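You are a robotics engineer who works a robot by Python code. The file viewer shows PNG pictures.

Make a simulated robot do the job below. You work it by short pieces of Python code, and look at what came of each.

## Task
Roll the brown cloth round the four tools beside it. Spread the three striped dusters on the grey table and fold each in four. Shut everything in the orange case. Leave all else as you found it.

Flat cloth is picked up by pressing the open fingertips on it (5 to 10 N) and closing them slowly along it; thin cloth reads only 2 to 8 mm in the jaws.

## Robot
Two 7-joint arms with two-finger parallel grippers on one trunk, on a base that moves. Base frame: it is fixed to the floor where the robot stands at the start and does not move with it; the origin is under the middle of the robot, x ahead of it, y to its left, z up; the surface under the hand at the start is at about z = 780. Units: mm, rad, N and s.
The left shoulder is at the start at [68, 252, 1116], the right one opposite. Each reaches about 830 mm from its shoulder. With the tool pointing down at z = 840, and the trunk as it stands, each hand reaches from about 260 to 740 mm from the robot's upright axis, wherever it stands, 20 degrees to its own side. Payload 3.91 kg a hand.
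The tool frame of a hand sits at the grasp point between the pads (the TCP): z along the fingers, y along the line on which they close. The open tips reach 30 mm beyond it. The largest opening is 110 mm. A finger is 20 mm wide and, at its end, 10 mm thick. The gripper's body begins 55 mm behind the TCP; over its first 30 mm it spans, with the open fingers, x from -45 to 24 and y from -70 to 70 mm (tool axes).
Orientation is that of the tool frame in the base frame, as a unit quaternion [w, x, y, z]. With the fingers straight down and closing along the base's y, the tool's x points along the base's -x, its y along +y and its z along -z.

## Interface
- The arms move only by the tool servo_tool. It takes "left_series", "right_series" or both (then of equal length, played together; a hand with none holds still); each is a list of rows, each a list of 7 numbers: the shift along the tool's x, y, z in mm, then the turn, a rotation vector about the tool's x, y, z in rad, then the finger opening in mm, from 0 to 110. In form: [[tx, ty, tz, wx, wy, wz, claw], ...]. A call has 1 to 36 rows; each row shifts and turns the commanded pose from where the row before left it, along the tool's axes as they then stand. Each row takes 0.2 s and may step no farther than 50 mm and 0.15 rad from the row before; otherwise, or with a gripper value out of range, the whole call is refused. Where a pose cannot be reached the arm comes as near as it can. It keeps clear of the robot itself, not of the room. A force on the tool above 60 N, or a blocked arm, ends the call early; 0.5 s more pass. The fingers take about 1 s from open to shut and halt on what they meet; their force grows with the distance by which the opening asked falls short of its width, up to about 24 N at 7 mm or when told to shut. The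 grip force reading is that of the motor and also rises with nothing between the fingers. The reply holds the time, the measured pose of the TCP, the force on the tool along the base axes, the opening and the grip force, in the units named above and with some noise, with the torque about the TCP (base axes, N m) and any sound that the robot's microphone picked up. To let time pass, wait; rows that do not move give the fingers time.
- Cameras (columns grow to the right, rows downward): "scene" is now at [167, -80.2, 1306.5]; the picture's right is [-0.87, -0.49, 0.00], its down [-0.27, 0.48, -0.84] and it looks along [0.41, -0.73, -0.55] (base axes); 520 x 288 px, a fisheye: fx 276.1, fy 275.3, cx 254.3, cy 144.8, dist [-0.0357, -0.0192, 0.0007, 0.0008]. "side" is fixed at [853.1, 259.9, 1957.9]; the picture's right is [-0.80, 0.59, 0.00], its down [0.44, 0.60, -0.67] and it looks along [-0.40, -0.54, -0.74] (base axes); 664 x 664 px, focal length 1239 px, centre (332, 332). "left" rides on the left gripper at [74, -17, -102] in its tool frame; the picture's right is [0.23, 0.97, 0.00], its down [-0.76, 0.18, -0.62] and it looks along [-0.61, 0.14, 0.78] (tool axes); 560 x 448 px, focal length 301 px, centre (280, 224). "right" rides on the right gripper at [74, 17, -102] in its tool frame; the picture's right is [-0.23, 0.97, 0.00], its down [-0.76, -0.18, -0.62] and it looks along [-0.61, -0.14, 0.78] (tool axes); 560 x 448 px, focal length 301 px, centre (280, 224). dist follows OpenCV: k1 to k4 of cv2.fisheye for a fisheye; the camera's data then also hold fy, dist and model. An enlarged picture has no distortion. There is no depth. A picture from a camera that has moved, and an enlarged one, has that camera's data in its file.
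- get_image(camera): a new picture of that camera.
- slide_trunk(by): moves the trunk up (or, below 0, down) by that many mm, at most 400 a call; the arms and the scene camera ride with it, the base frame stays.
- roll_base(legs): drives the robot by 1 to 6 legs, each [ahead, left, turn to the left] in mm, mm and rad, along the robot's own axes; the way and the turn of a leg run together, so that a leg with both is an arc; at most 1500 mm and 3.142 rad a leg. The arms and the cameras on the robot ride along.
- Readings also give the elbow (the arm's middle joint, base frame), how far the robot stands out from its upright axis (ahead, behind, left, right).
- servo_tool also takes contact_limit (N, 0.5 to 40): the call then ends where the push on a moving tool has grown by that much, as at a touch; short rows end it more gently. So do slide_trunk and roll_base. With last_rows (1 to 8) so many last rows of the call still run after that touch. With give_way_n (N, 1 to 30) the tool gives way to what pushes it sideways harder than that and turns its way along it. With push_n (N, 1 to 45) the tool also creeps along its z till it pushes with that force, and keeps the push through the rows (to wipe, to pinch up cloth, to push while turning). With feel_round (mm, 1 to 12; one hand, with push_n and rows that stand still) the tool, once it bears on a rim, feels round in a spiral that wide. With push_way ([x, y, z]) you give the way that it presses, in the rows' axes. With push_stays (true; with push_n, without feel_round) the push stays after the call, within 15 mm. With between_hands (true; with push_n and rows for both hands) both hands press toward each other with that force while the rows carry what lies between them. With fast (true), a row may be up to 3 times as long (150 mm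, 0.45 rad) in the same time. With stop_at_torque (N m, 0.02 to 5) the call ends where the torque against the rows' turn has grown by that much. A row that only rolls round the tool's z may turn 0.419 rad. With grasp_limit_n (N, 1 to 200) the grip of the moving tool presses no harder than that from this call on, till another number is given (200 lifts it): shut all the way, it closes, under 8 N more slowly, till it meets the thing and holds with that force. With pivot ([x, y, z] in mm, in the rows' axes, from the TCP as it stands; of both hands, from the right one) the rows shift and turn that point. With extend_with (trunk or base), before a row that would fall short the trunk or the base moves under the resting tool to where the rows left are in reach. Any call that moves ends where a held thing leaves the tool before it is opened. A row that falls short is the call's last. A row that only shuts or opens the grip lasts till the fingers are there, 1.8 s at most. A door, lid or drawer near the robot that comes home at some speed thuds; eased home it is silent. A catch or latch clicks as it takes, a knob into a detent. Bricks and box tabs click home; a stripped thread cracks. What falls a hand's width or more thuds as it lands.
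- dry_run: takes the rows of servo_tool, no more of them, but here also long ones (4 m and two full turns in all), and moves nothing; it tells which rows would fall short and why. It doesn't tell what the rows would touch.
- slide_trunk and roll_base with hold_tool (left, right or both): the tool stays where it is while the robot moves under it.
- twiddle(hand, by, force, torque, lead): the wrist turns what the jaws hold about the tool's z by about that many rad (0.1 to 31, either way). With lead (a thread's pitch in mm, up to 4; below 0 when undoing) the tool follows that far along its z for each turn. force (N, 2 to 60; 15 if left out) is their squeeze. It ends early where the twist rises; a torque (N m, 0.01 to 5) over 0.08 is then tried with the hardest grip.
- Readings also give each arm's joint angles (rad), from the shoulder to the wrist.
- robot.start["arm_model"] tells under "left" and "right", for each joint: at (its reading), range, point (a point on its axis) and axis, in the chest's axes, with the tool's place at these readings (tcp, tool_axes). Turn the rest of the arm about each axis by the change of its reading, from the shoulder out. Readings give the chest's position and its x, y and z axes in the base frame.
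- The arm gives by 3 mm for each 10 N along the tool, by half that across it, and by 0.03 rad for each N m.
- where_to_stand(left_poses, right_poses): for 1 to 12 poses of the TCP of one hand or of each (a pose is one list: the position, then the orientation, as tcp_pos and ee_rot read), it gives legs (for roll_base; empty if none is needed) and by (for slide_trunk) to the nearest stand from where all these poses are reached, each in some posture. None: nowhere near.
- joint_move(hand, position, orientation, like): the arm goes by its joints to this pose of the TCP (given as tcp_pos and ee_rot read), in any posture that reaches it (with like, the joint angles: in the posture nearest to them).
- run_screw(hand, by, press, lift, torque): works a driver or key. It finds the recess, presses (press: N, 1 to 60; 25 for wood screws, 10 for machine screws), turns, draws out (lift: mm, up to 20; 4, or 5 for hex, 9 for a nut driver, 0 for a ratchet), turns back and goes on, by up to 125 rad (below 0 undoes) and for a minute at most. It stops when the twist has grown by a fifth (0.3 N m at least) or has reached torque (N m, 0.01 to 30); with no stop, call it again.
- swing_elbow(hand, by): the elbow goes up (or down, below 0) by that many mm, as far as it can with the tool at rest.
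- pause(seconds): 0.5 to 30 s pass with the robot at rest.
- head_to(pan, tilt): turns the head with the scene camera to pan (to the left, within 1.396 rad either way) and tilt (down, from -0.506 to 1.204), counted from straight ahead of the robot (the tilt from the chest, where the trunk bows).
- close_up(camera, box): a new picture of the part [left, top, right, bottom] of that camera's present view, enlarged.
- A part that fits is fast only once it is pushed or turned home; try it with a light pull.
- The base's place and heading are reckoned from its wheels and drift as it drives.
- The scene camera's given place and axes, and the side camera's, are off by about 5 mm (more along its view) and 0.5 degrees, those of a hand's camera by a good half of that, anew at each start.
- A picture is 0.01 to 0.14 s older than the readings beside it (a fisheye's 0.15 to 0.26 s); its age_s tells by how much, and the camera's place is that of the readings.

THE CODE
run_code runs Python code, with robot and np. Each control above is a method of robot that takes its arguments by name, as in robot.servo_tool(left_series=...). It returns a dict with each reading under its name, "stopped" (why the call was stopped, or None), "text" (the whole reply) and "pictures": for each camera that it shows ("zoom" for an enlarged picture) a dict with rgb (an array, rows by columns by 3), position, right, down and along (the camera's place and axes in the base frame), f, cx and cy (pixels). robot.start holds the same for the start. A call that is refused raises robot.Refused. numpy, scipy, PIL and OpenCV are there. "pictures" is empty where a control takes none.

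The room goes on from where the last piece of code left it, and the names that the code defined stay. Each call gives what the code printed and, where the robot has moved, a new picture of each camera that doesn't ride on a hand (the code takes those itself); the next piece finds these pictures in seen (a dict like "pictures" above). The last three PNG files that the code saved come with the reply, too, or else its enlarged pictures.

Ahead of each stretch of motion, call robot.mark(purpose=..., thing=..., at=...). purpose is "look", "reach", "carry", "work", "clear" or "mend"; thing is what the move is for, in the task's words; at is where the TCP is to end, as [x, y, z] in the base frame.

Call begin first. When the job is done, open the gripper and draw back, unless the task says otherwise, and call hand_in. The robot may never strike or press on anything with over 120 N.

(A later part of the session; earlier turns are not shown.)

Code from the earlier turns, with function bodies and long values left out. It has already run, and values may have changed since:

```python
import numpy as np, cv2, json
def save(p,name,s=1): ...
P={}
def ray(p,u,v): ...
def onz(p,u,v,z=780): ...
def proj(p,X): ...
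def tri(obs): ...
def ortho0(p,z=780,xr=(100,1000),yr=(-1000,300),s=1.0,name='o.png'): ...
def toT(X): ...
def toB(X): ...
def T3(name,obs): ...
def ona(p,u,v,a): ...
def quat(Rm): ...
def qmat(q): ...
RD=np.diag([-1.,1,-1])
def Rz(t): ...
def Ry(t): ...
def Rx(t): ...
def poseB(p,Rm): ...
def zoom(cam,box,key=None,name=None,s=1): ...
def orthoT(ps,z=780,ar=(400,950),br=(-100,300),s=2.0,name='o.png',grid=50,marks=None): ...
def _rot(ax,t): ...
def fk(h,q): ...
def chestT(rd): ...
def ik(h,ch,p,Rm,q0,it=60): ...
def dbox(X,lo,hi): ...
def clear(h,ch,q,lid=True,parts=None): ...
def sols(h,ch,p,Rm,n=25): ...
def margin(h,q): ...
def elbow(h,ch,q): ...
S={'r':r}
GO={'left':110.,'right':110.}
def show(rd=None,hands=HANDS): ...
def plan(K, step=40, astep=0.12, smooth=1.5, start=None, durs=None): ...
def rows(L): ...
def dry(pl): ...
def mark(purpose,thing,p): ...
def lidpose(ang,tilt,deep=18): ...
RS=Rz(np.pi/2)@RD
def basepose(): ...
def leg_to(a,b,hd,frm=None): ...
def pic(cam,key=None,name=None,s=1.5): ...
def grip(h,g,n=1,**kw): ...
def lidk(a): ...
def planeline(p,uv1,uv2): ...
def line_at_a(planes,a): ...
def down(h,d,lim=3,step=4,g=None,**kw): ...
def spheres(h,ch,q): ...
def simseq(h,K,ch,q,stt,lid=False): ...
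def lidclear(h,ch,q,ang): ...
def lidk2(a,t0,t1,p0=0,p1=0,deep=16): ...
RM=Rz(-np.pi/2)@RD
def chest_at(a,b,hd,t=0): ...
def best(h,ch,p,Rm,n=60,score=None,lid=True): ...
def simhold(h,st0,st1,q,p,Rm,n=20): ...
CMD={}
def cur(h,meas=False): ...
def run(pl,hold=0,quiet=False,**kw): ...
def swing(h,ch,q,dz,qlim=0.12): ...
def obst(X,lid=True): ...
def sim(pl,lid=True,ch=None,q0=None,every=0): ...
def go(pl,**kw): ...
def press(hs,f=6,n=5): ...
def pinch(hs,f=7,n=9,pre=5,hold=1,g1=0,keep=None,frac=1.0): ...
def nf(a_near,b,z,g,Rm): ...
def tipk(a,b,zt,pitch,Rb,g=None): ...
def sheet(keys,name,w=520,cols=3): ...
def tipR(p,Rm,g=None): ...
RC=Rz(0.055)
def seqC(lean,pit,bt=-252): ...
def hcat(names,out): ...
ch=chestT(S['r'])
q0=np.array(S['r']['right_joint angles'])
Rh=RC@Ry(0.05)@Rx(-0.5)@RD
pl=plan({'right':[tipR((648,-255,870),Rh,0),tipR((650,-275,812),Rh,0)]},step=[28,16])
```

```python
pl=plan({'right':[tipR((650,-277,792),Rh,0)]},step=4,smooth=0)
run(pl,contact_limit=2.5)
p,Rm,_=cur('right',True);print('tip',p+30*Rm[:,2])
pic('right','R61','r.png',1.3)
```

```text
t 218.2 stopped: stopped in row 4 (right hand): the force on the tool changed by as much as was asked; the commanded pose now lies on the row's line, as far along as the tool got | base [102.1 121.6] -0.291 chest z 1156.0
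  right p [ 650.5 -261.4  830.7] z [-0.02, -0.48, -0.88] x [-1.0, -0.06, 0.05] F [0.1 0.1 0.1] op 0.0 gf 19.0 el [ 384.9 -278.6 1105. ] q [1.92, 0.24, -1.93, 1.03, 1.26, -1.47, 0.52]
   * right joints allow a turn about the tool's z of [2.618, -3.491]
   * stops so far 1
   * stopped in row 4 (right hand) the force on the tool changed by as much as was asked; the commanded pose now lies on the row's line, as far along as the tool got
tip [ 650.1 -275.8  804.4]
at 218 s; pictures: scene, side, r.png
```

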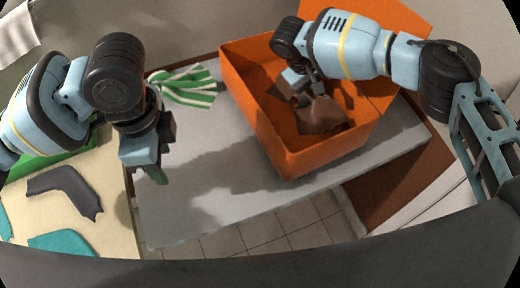

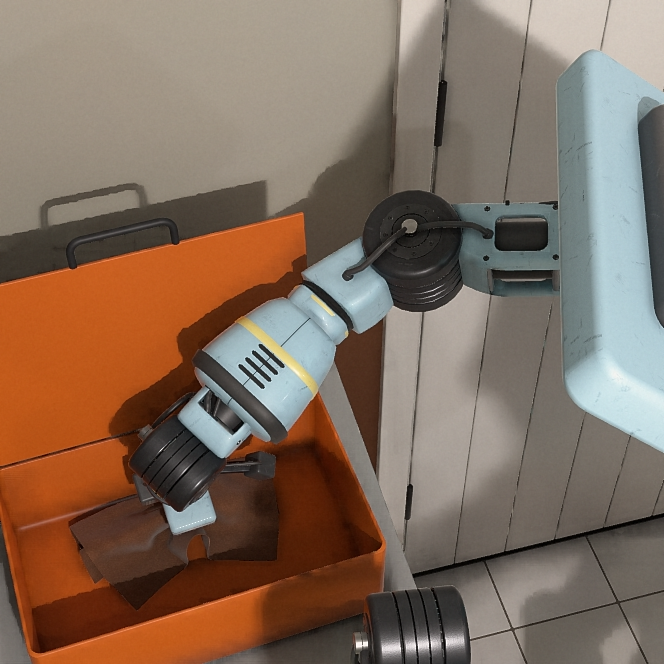

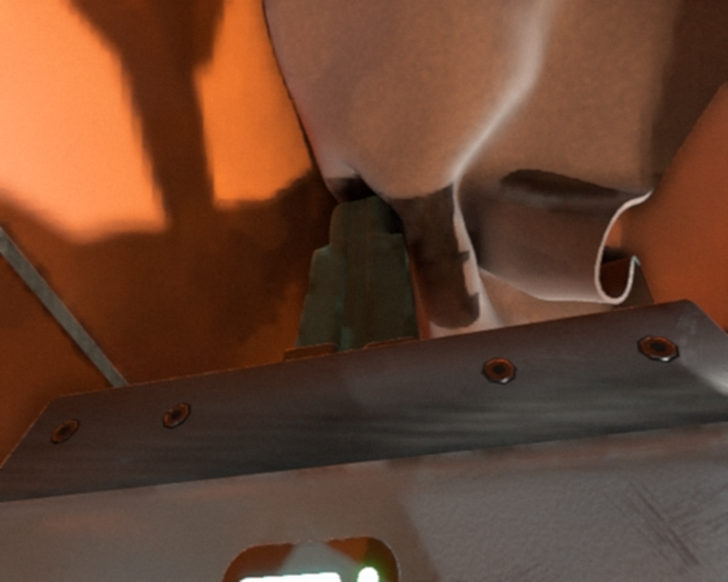

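```python
pl=plan({'right':[tipR((650,-276,799),Rh,0),tipR((648,-216,799),Rh,0)]},step=[3,6],smooth=0)
run(pl,contact_limit=8)
p,Rm,_=cur('right',True);print('tip',p+30*Rm[:,2])
pic('right','R62','r.png',1.3)
zoom('side',[0,400,400,664],'sd_r7','a.png',1.2)
zoom('scene',[255,55,365,165],'sc27','z.png',1.3)
```

```text
t 221.5 stopped: None | base [102.1 121.6] -0.291 chest z 1156.0
  right p [ 648.8 -201.4  825. ] z [-0.02, -0.48, -0.88] x [-1.0, -0.05, 0.05] F [-0.2 -0.4  0.1] op 0.0 gf 18.7 el [ 396.7 -247.2 1096.9] q [1.9, 0.15, -1.9, 1.03, 1.25, -1.53, 0.61]
   * right joints allow a turn about the tool's z of [2.443, -3.491]
   * stops so far 1
tip [ 648.1 -215.7  798.7]
at 222 s; pictures: scene, side, r.png, a.png, z.png
```

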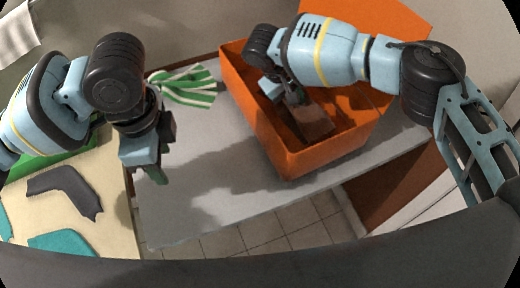

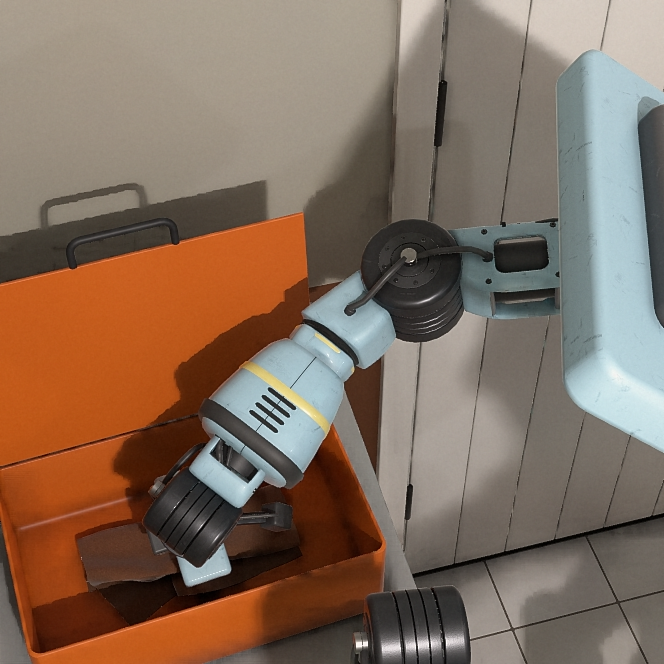

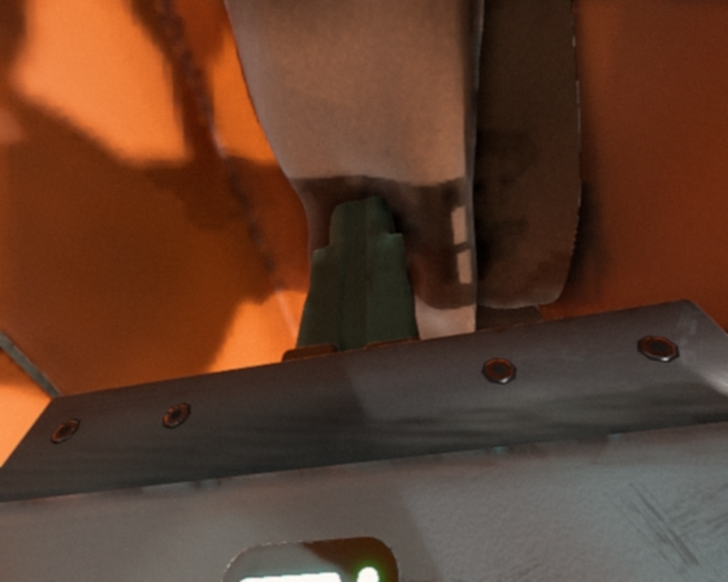

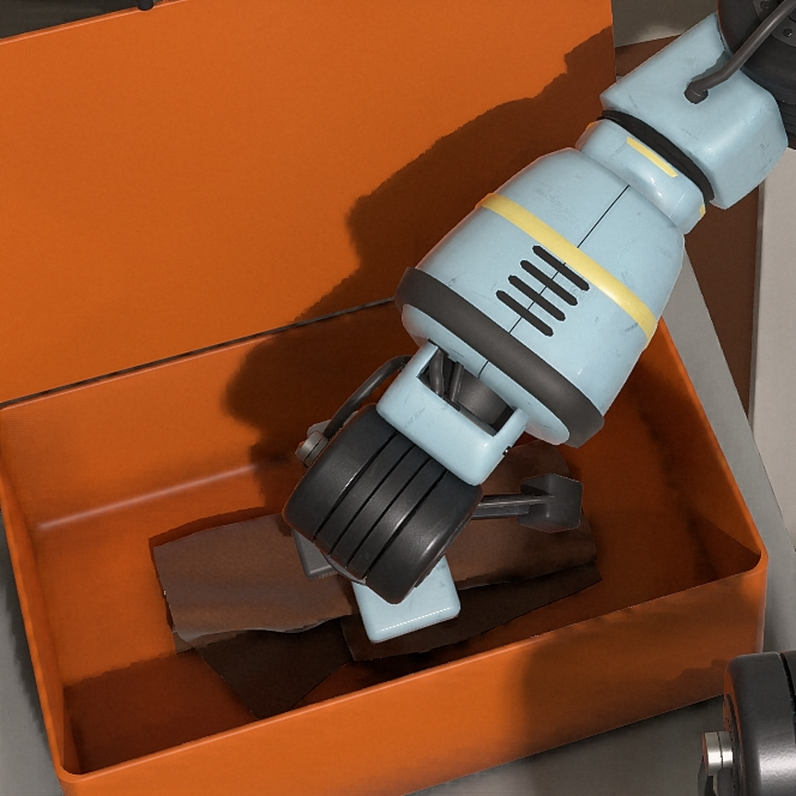

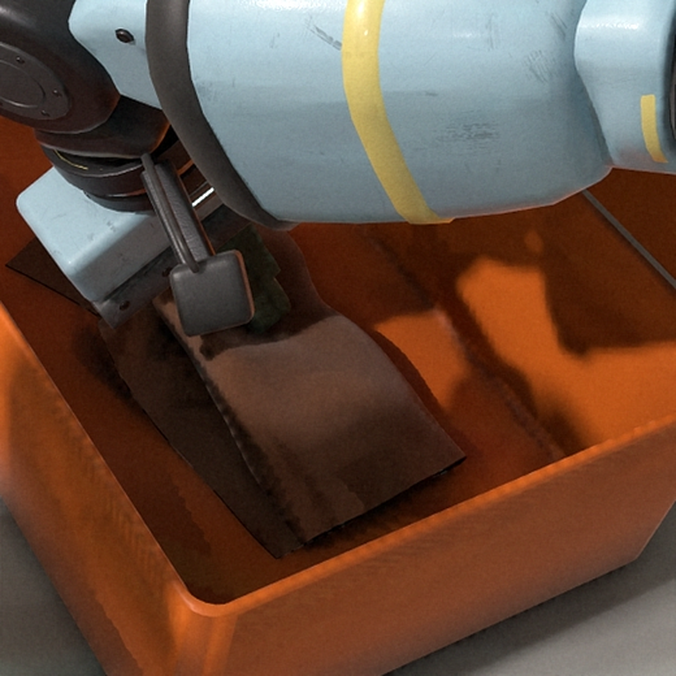

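```python
Rg=RC@Ry(0.08)@RD
mark('mend','brown cloth roll',(650,-200,813))
pl=plan({'right':[tipR((648,-206,830),Rh,0),tipR((650,-196,850),Rg,100)]},step=[16,20],astep=0.12)
go(pl)
pic('right','R63','r.png',1.3)
z1=zoom('side',[0,400,400,664],'sd_r8','a.png',1.2)
orthoT(P['R63'],z=795,ar=(530,800),br=(-310,-90),s=3,name='c.png',grid=25)
```

```text
sim right worst (19, 'caseL', 'body', 2) arm (22, 'lid', 'fore', 8) ok True q [1.92, 0.3, -1.64, 1.01, 1.57, -1.51, 0.37]
dry 8 rows: every row is in reach
t 223.4 stopped: None | base [102.1 121.6] -0.291 chest z 1156.2
  right p [ 652. -196.  879.] z [-0.07, -0.01, -1.0] x [-1.0, -0.06, 0.07] F [-0.2  0.2 -0.4] op 99.6 gf 0.1 el [ 377.3 -294.3 1111.2] q [1.92, 0.3, -1.64, 1.02, 1.56, -1.5, 0.37]
   * right joints allow a turn about the tool's z of [2.618, -3.316]
   * stops so far 1
at 223 s; pictures: scene, side, r.png, a.png, c.png
```

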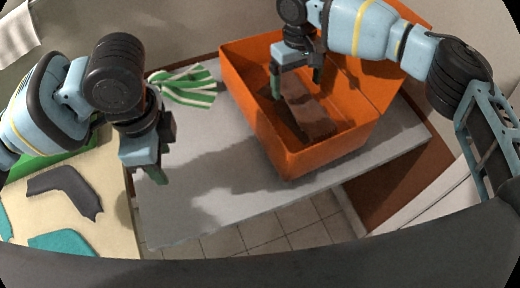

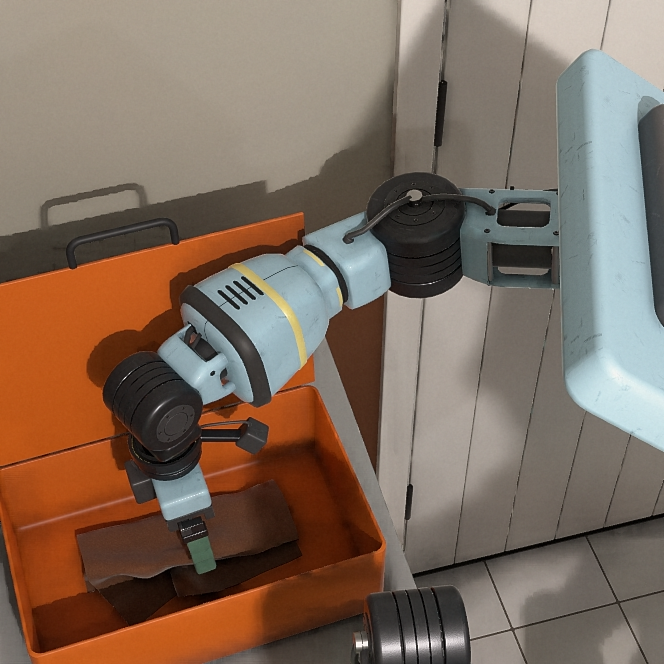

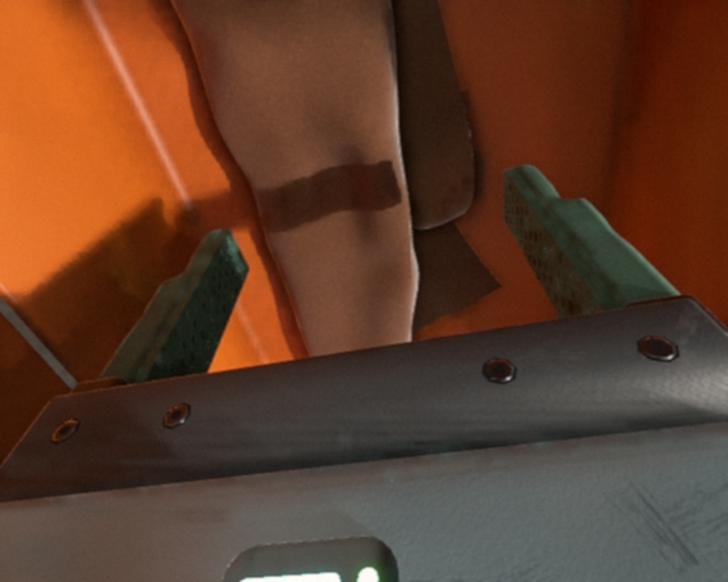

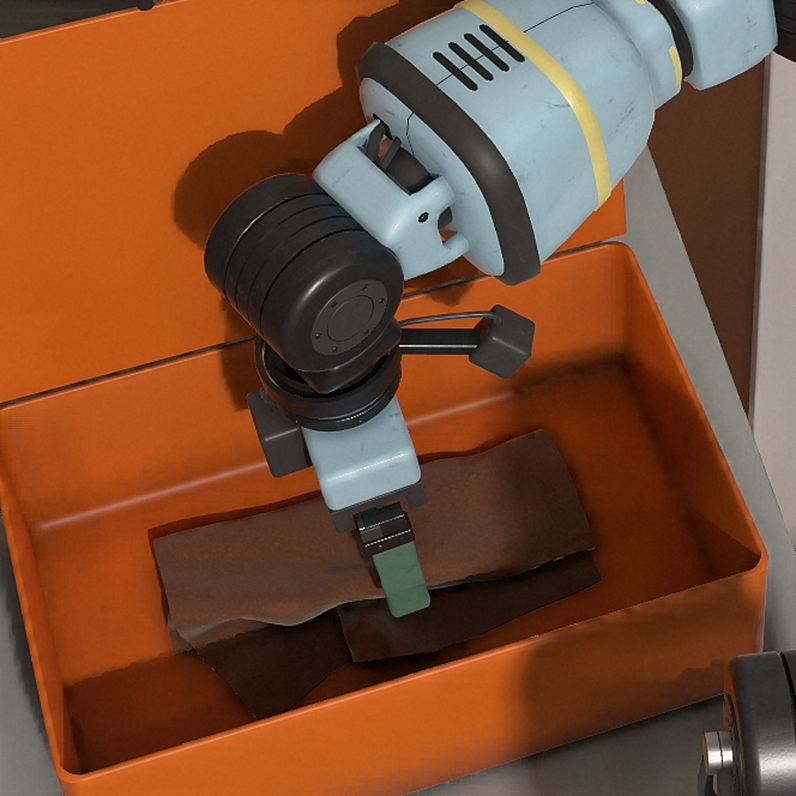

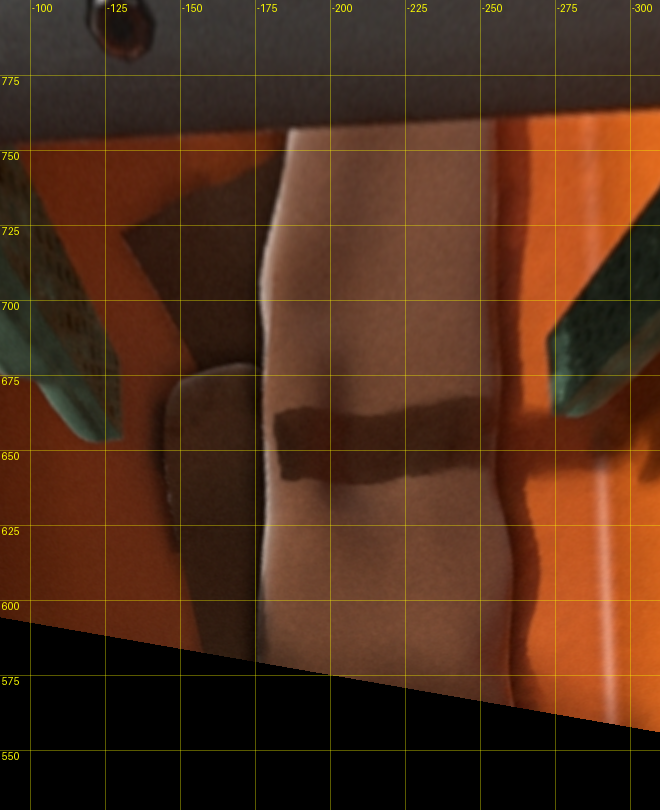

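```python
Rg=RC@Ry(0.13)@Rx(-0.02)@RD
pl=plan({'right':[tipR((655,-208,815),Rg,106),tipR((655,-208,796),Rg,106)]},step=[14,10])
go(pl)
down('right',14,lim=3,step=4)
p,Rm,_=cur('right',True);print('tip',p+30*Rm[:,2])
pic('right','R64','r.png',1.3)
```

```text
sim right worst (21, 'lid', 'fore', 0) arm (21, 'lid', 'fore', 0) ok True q [1.83, 0.2, -1.67, 0.78, 1.55, -1.48, 0.24]
dry 7 rows: every row is in reach
t 225.1 stopped: None | base [102.1 121.6] -0.291 chest z 1156.3
  right p [ 658.4 -206.9  826.6] z [-0.13, -0.02, -0.99] x [-0.99, -0.06, 0.13] F [-0.1  0.1 -0.2] op 105.6 gf 0.0 el [ 388.2 -262.1 1082.1] q [1.83, 0.2, -1.65, 0.78, 1.53, -1.49, 0.24]
   * right joints allow a turn about the tool's z of [2.793, -3.142]
   * stops so far 1
t 226.5 stopped: stopped in row 4 (right hand): the force on the tool changed by as much as was asked; the commanded pose now lies on the row's line, as far along as the tool got | base [102.1 121.6] -0.291 chest z 1155.7
  right p [ 658.5 -207.   817.8] z [-0.13, -0.02, -0.99] x [-0.99, -0.06, 0.13] F [-0.3 -0.1  0.3] op 105.6 gf 0.1 el [ 389.1 -258.6 1081. ] q [1.83, 0.19, -1.7, 0.76, 1.57, -1.46, 0.23]
   * right joints allow a turn about the tool's z of [2.793, -3.142]
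   * stops so far 1
   * stopped in row 4 (right hand) the force on the tool changed by as much as was asked; the commanded pose now lies on the row's line, as far along as the tool got
tip [ 654.6 -207.7  788.1]
at 227 s; pictures: scene, side, r.png
```

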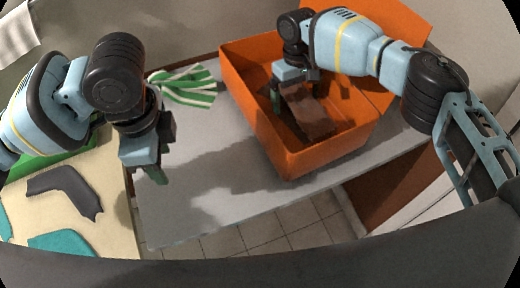

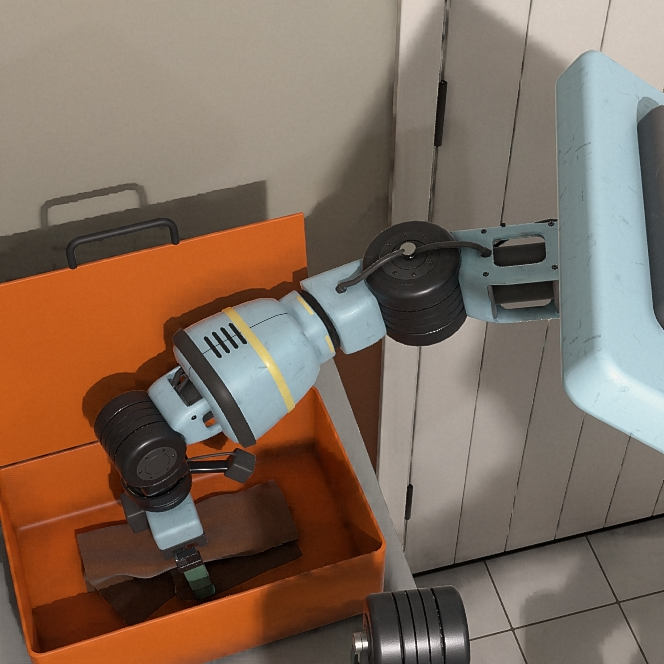

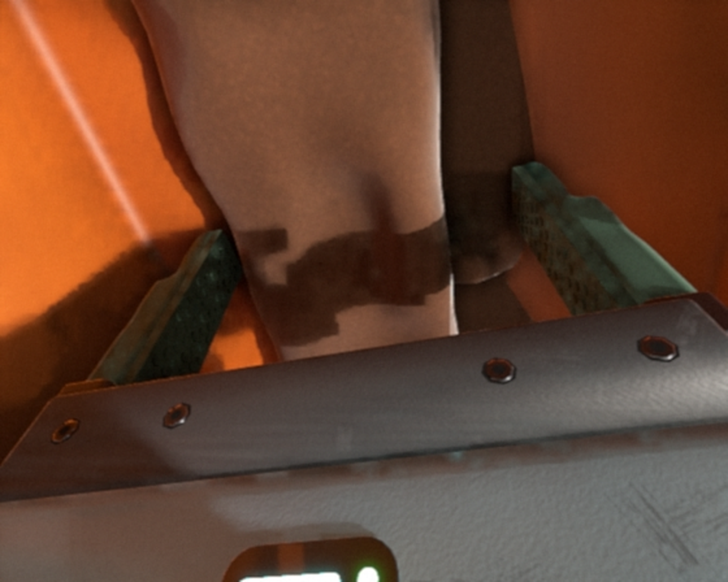

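```python
rw=[[0,0,0,0,0,0,float(g)] for g in [106,106,96,86,76,66,56,46,36,24,12,0,0]]
S['r']=robot.servo_tool(right_series=rw,grasp_limit_n=13,push_n=3);GO['right']=0;CMD.pop('right',None);show(S['r'],['right'])
pic('right','R65','r.png',1.3)
p0=cur('right')[0]
pl=plan({'right':[(p0+[-3,8,45],RC@Ry(0.05)@Rx(-0.15)@RD,0)]},step=8)
go(pl,hold=3)
pic('right','R66','l.png',1.3)
zoom('scene',[255,55,365,165],'sc28','z.png',1.3)
```

```text
t 241.6 stopped: None | base [102.1 121.6] -0.291 chest z 1155.8
  right p [ 658.4 -206.7  817.3] z [-0.13, -0.02, -0.99] x [-0.99, -0.05, 0.13] F [0.  0.2 2.8] op 21.6 gf 11.0 el [ 389.2 -258.7 1079. ] q [1.82, 0.19, -1.68, 0.76, 1.56, -1.47, 0.23]
   * left_mean force [-0.59, 0.26, -0.03]
   * right_mean force [-0.15, 0.34, 3.0]
   * right joints allow a turn about the tool's z of [2.793, -3.142]
   * stops so far 1
 sim right worst (22, 'lid', 'fore', 0) arm (22, 'lid', 'fore', 0) ok True q [1.92, 0.27, -1.72, 1.04, 1.46, -1.48, 0.44]
dry 8 rows: every row is in reach
t 243.9 stopped: None | base [102.1 121.6] -0.291 chest z 1155.8
  right p [ 655.7 -199.   860.8] z [-0.04, -0.16, -0.99] x [-1.0, -0.06, 0.05] F [-0.2  0.2 -1. ] op 21.4 gf 11.9 el [ 383.6 -283.4 1108. ] q [1.92, 0.26, -1.71, 1.03, 1.44, -1.49, 0.44]
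   * left_mean force [-0.63, 0.22, -0.03]
   * right_mean force [-0.07, 0.28, -1.03]
   * right joints allow a turn about the tool's z of [2.618, -3.316]
   * stops so far 1
at 244 s; pictures: scene, side, r.png, l.png, z.png
```

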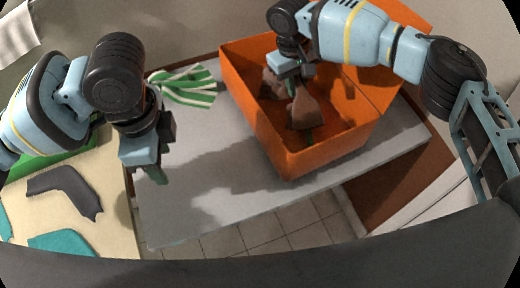

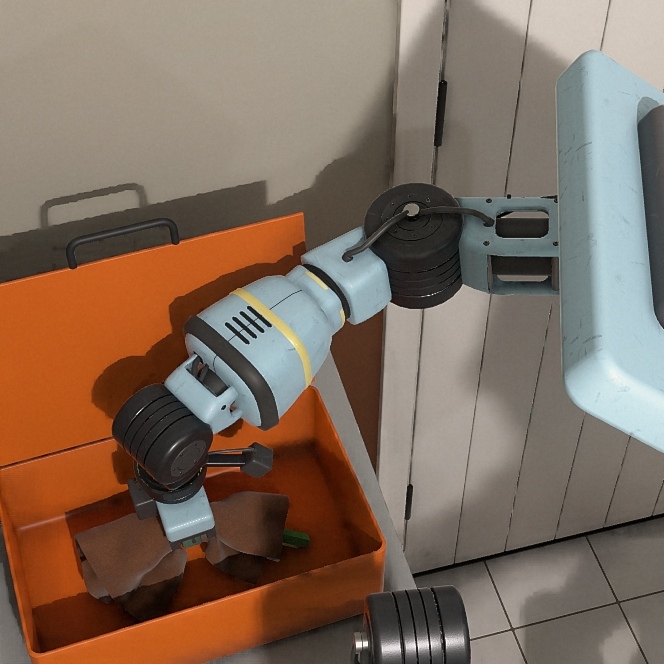

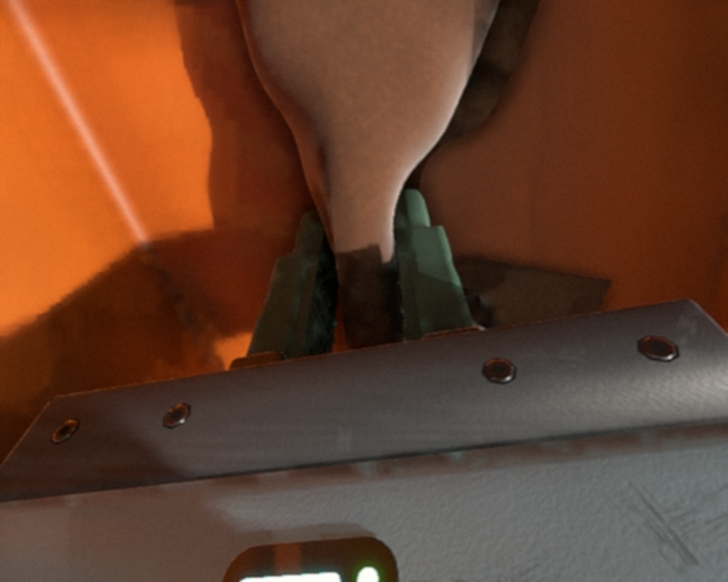

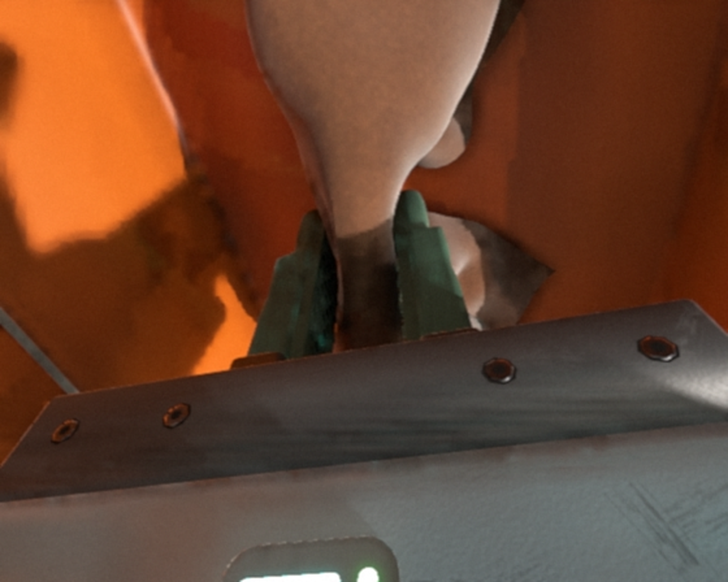

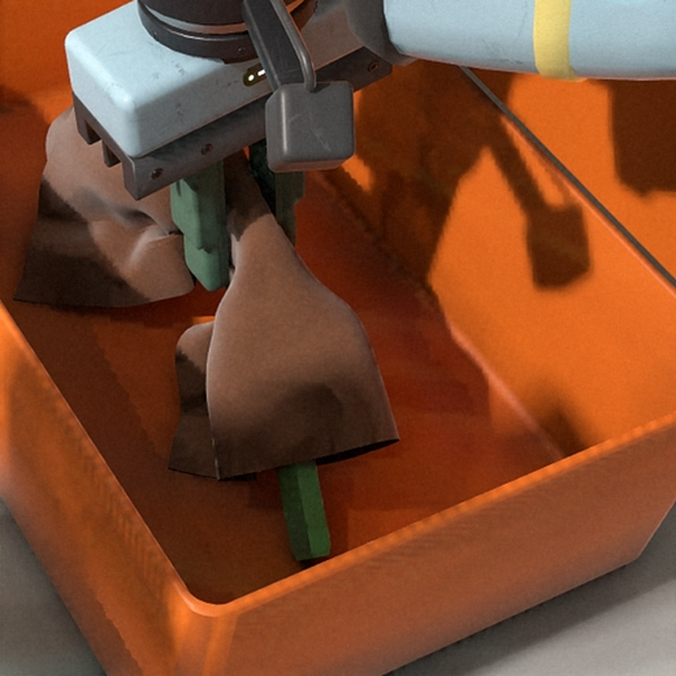

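```python
zoom('side',[50,470,330,640],'sd_r9','a.png',1.0)
p0=cur('right')[0]
pl=plan({'right':[(p0+[6,6,32],RC@Ry(0.14)@Rx(-0.2)@RD,0)]},step=7)
go(pl,hold=3)
zoom('side',[50,440,330,640],'sd_r10','b.png',1.0)
zoom('scene',[255,45,365,155],'sc29','z.png',1.3)
```

```text
sim right worst (38, 'lid', 'fore', 0) arm (38, 'lid', 'fore', 0) ok True q [1.96, 0.17, -1.71, 0.9, 1.49, -1.62, 0.38]
dry 7 rows: every row is in reach
t 246.2 stopped: None | base [102.1 121.6] -0.291 chest z 1155.8
  right p [ 661.6 -193.2  893. ] z [-0.12, -0.2, -0.97] x [-0.99, -0.06, 0.14] F [-0.1  0.4 -1.1] op 21.4 gf 11.4 el [ 396.8 -255.7 1122. ] q [1.96, 0.18, -1.7, 0.9, 1.48, -1.62, 0.37]
   * left_mean force [-0.56, 0.29, 0.16]
   * right_mean force [0.01, 0.33, -1.06]
   * right joints allow a turn about the tool's z of [2.618, -3.316]
   * stops so far 1
at 246 s; pictures: scene, side, a.png, b.png, z.png
```

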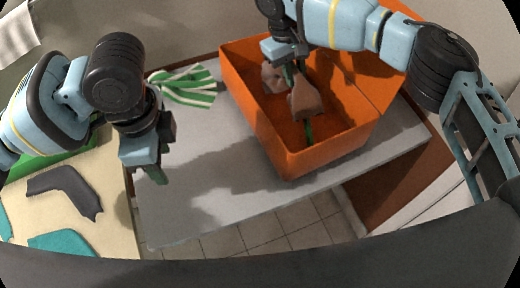

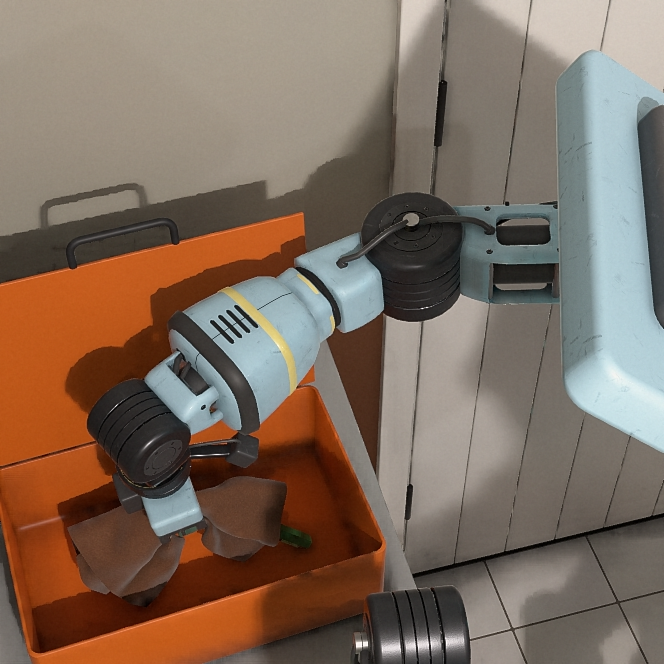

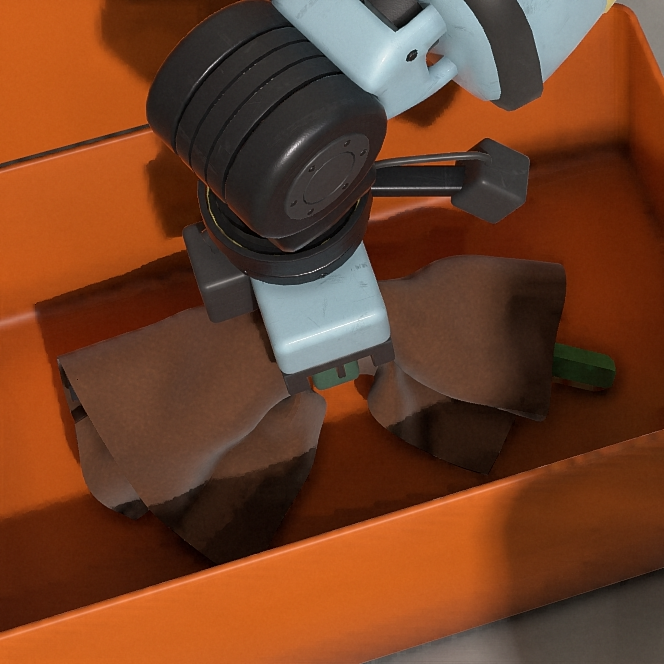

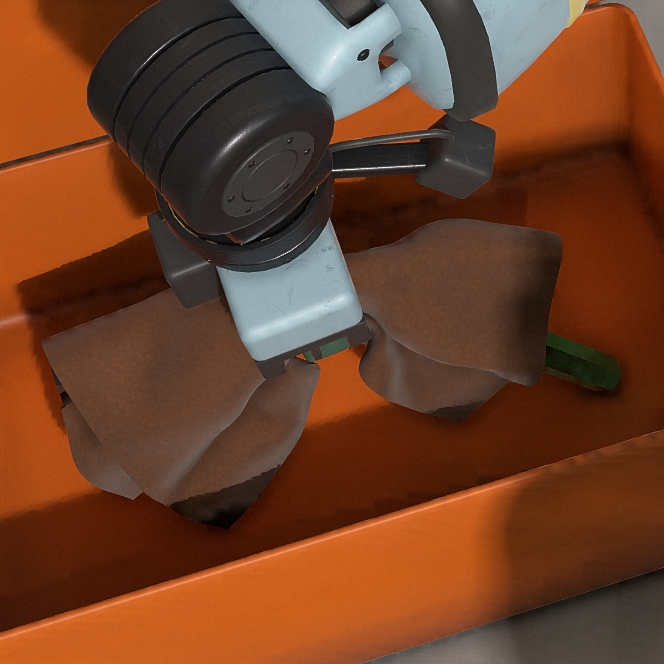

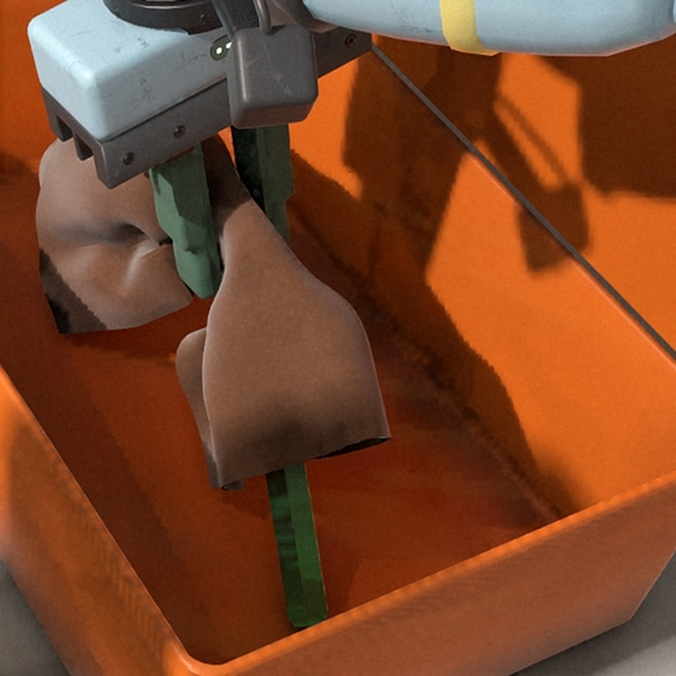

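```python
mark('mend','brown cloth roll',(545,90,822))
K=[((698,-190,885),RC@Ry(0.03)@Rx(-0.2)@RD,0),((704,-182,950),RC@Rx(-0.2)@RD,0),((700,-160,1005),RC@Rx(-0.25)@RD,0)]
pl=plan({'right':K},step=[10,12,16])
go(pl,hold=3)
zoom('side',[0,380,400,664],'sd_r11','b.png',1.0)
zoom('scene',[225,25,385,185],'sc30','z.png',1.3)
```

```text
sim right worst (54, 'lid', 'elbow', 0) arm (54, 'lid', 'elbow', 0) ok True q [2.13, 0.06, -1.66, 0.81, 1.47, -1.68, 0.38]
dry 15 rows: every row is in reach
t 250.0 stopped: None | base [102.1 121.6] -0.291 chest z 1155.5
  right p [ 699.5 -160.2 1005. ] z [0.02, -0.25, -0.97] x [-1.0, -0.05, -0.0] F [-0.3 -0.  -1.1] op 21.4 gf 10.7 el [ 407.9 -220.4 1180. ] q [2.13, 0.06, -1.66, 0.82, 1.47, -1.68, 0.39]
   * left_mean force [-0.25, 0.07, 0.08]
   * right_mean force [-0.24, 0.26, -1.03]
   * right joints allow a turn about the tool's z of [2.618, -3.316]
   * stops so far 1
at 250 s; pictures: scene, side, b.png, z.png
```

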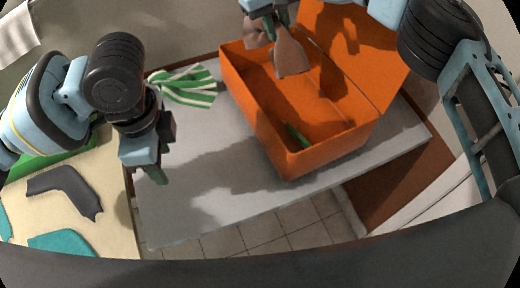

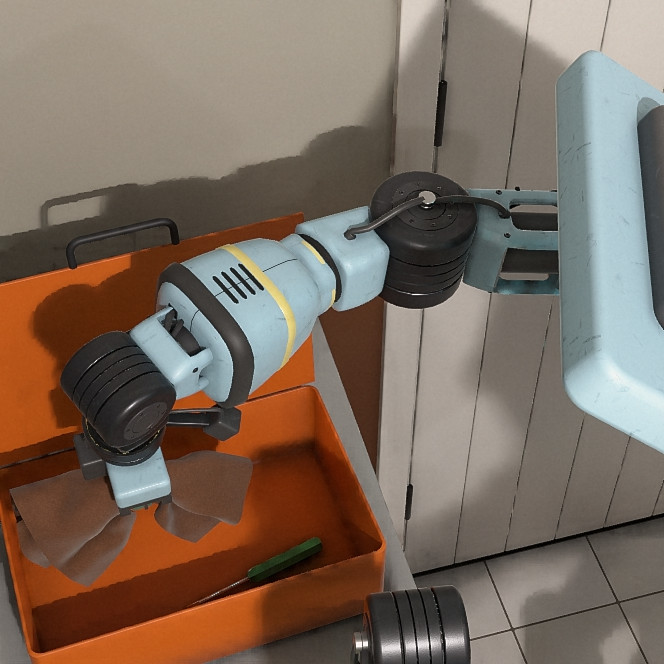

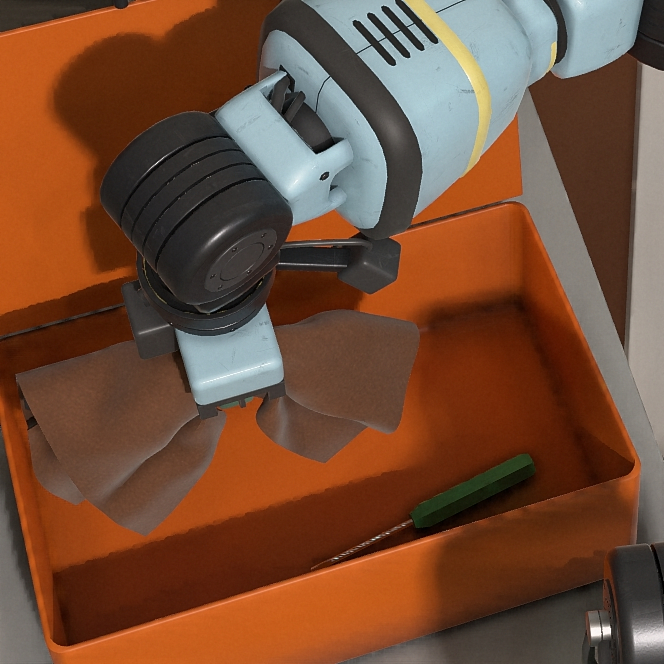

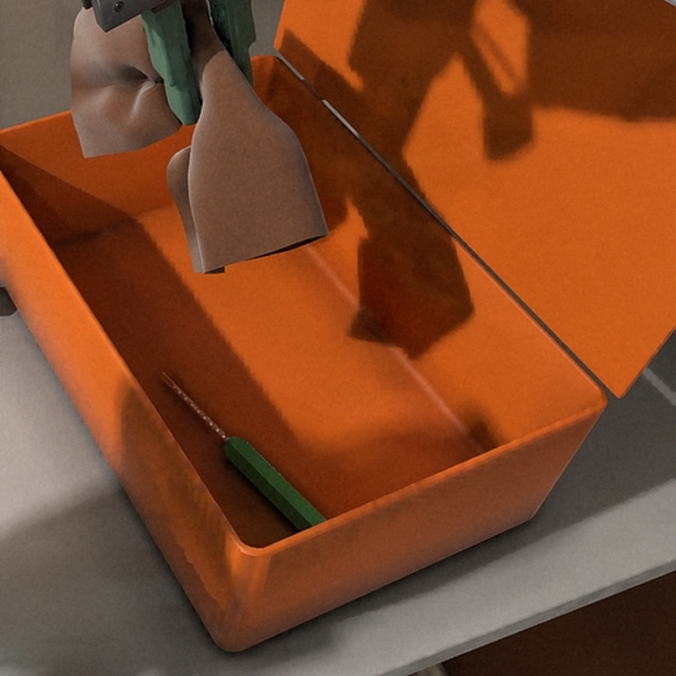

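```python
mark('mend','brown cloth roll',(548,100,818))
KR=[((650,-60,1000),Rz(0.7)@Rx(-0.15)@RD,0),((545,85,930),Ry(-0.08)@RS,0),((522,100,865),RS,0),((535,100,835),RS,0),((550,100,819),RS,0)]
KL=[((520,290,960),RM,50),((510,330,965),RM,50),(None,None,None),(None,None,None),(None,None,None)]
pl=plan({'right':KR,'left':KL},step=[28,28,18,10,8],astep=0.11)
sim(pl,every=4)
go(pl)
pic('right','R67','r.png',1.3)
zoom('scene',[150,80,310,240],'sc31','z.png',1.3)
```

```text
right 0 True [ 699.5 -160.2 1005. ] el [ 407.9 -222.3 1179.9] [2.13, 0.07, -1.65, 0.82, 1.47, -1.68, 0.39] (84, 'lid', 'elbow')
    right 4 True [ 673.3 -107.3 1002.4] el [ 401.9 -241.3 1180.6] [2.13, 0.13, -1.62, 1.1, 1.49, -1.65, 0.27] (73, 'lid', 'elbow')
    right 8 True [635.7 -40.2 990.5] el [ 401.9 -243.2 1173.4] [2.1, 0.13, -1.59, 1.33, 1.51, -1.59, 0.08] (69, 'lid', 'elbow')
    right 12 True [584.1  30.9 956.1] el [ 408.2 -226.8 1154.7] [2.05, 0.08, -1.61, 1.51, 1.49, -1.53, -0.11] (73, 'lid', 'elbow')
    right 16 True [539.5  88.6 914.5] el [ 415.  -197.6 1129.8] [1.98, -0.01, -1.65, 1.57, 1.47, -1.48, -0.27] (91, 'lid', 'elbow')
    right 20 True [525.6 100.  856.6] el [ 413.9 -183.7 1095.6] [1.88, -0.05, -1.72, 1.52, 1.44, -1.42, -0.28] (97, 'caseL', 'cam')
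    right 24 True [543.4 100.  826. ] el [ 412.4 -172.5 1079.2] [1.83, -0.08, -1.75, 1.4, 1.41, -1.38, -0.35] (81, 'caseL', 'cam')
    right 26 True [550. 100. 819.] el [ 412.1 -168.2 1075.4] [1.82, -0.09, -1.76, 1.36, 1.41, -1.37, -0.38] (78, 'caseL', 'cam')
 sim right worst (69, 'lid', 'elbow', 8) arm (69, 'lid', 'elbow', 8) ok True q [1.82, -0.09, -1.76, 1.36, 1.41, -1.37, -0.38]
    left 0 True [528.1 132.4 935. ] el [ 547.   436.1 1071.7] [1.73, 0.63, -1.31, 2.12, 1.41, -1.76, -0.11] (191, 'caseL', 'body')
    left 4 True [523.8 215.6 948.2] el [ 514.1  519.8 1085.5] [1.71, 0.91, -1.25, 2.29, 1.47, -1.75, -0.06] (222, 'table', 'body')
    left 8 True [518.6 295.5 960.7] el [ 456.7  594.9 1109. ] [1.69, 1.2, -1.18, 2.39, 1.54, -1.71, -0.11] (235, 'cream', 'body')
    left 12 True [513.7 315.1 963.1] el [ 437.7  612.  1116.5] [1.68, 1.28, -1.17, 2.42, 1.56, -1.69, -0.15] (237, 'cream', 'body')
    left 16 True [510. 330. 965.] el [ 421.9  624.1 1122.8] [1.67, 1.34, -1.16, 2.44, 1.57, -1.68, -0.19] (239, 'cream', 'body')
    left 20 True [510. 330. 965.] el [ 421.9  624.1 1122.8] [1.67, 1.34, -1.16, 2.44, 1.57, -1.68, -0.19] (239, 'cream', 'body')
    left 24 True [510. 330. 965.] el [ 421.9  624.1 1122.8] [1.67, 1.34, -1.16, 2.44, 1.57, -1.68, -0.19] (239, 'cream', 'body')
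    left 26 True [510. 330. 965.] el [ 421.9  624.1 1122.8] [1.67, 1.34, -1.16, 2.44, 1.57, -1.68, -0.19] (239, 'cream', 'body')
 sim left worst (191, 'caseL', 'body', 0) arm (224, 'cream', 'elbow', 0) ok True q [1.67, 1.34, -1.16, 2.44, 1.57, -1.68, -0.19]
 sim right worst (69, 'lid', 'elbow', 8) arm (69, 'lid', 'elbow', 8) ok True q [1.82, -0.09, -1.76, 1.36, 1.41, -1.37, -0.38]
 sim left worst (191, 'caseL', 'body', 0) arm (224, 'cream', 'elbow', 0) ok True q [1.67, 1.34, -1.16, 2.44, 1.57, -1.68, -0.19]
dry 26 rows: every row is in reach
t 255.5 stopped: None | base [102.1 121.6] -0.291 chest z 1154.9
  right p [549.4  99.7 818.7] z [0.0, 0.0, -1.0] x [0.0, -1.0, -0.0] F [-0.3  0.1 -0.7] op 21.2 gf 11.4 el [ 412.7 -168.4 1078.1] q [1.83, -0.09, -1.77, 1.36, 1.42, -1.36, -0.38]
  left p [509.6 329.8 964.8] z [-0.0, -0.0, -1.0] x [-0.0, 1.0, -0.0] F [-0.6  0.3 -0.4] op 49.9 gf 0.2 el [ 421.8  624.4 1119.9] q [1.65, 1.34, -1.13, 2.44, 1.57, -1.68, -0.19]
   * left joints allow a turn about the tool's z of [2.793, -3.142]
   * right joints allow a turn about the tool's z of [3.84, -2.618]
   * stops so far 1
at 256 s; pictures: scene, side, r.png, z.png
```

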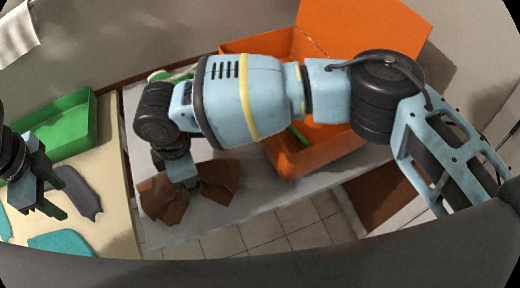

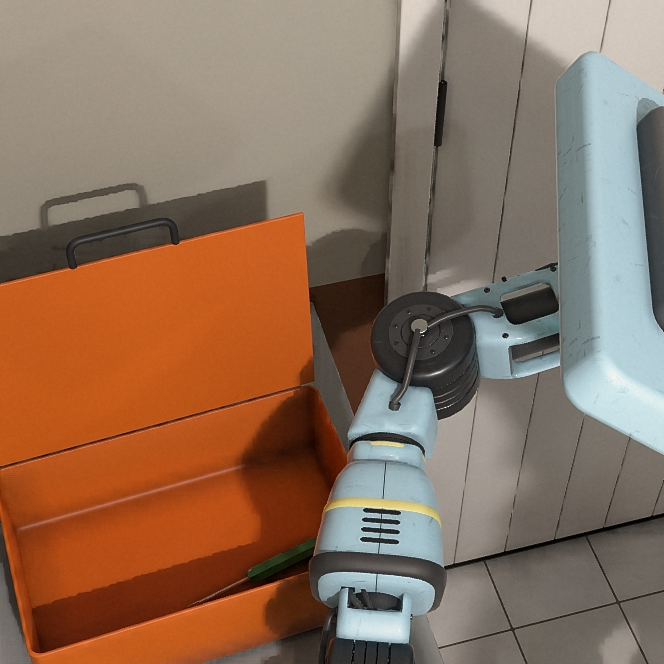

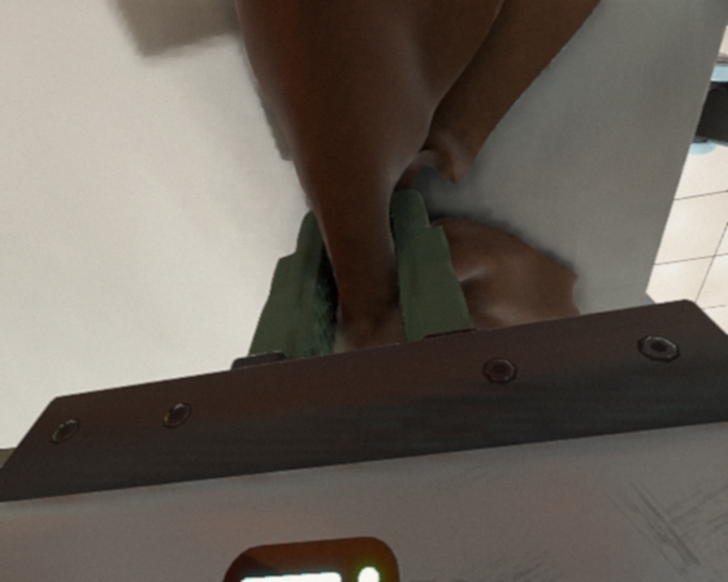

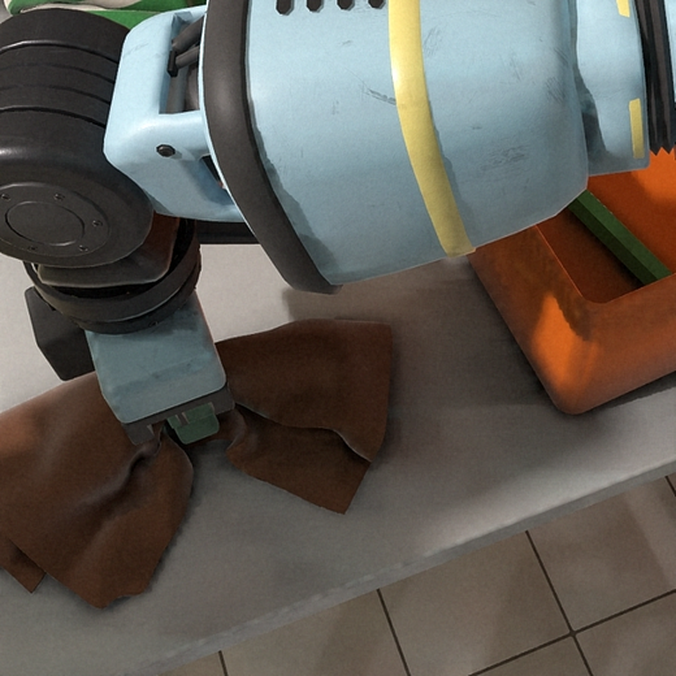

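```python
mark('clear','brown cloth roll',(520,20,905))
K=[((549,100,816),RS,45),((546,98,850),RS,60),((520,20,905),Rz(-0.6)@RS,50)]
pl=plan({'right':K},step=[8,16,30],durs=[2.5,None,None],smooth=1.2)
go(pl,grasp_limit_n=200)
S['r']=robot.head_to(pan=0.16,tilt=1.0)
pic('right','R68','r.png',1.3)
zoom('scene',[180,80,330,230],'sc32','z.png',1.5)
```

```text
sim right worst (52, 'lid', 'elbow', 11) arm (52, 'lid', 'elbow', 11) ok True q [1.97, 0.19, -1.66, 1.73, 1.5, -1.48, 0.28]
dry 11 rows: every row is in reach
t 258.4 stopped: None | base [102.1 121.6] -0.291 chest z 1155.2
  right p [520.1  20.6 905.1] z [-0.0, -0.0, -1.0] x [-0.57, -0.82, 0.0] F [ 0.   0.2 -0.3] op 49.9 gf 0.1 el [ 395.9 -259.1 1126.9] q [1.97, 0.18, -1.67, 1.72, 1.51, -1.48, 0.28]
   * right joints allow a turn about the tool's z of [2.793, -3.142]
   * stops so far 1
at 260 s; pictures: scene, side, r.png, z.png
```

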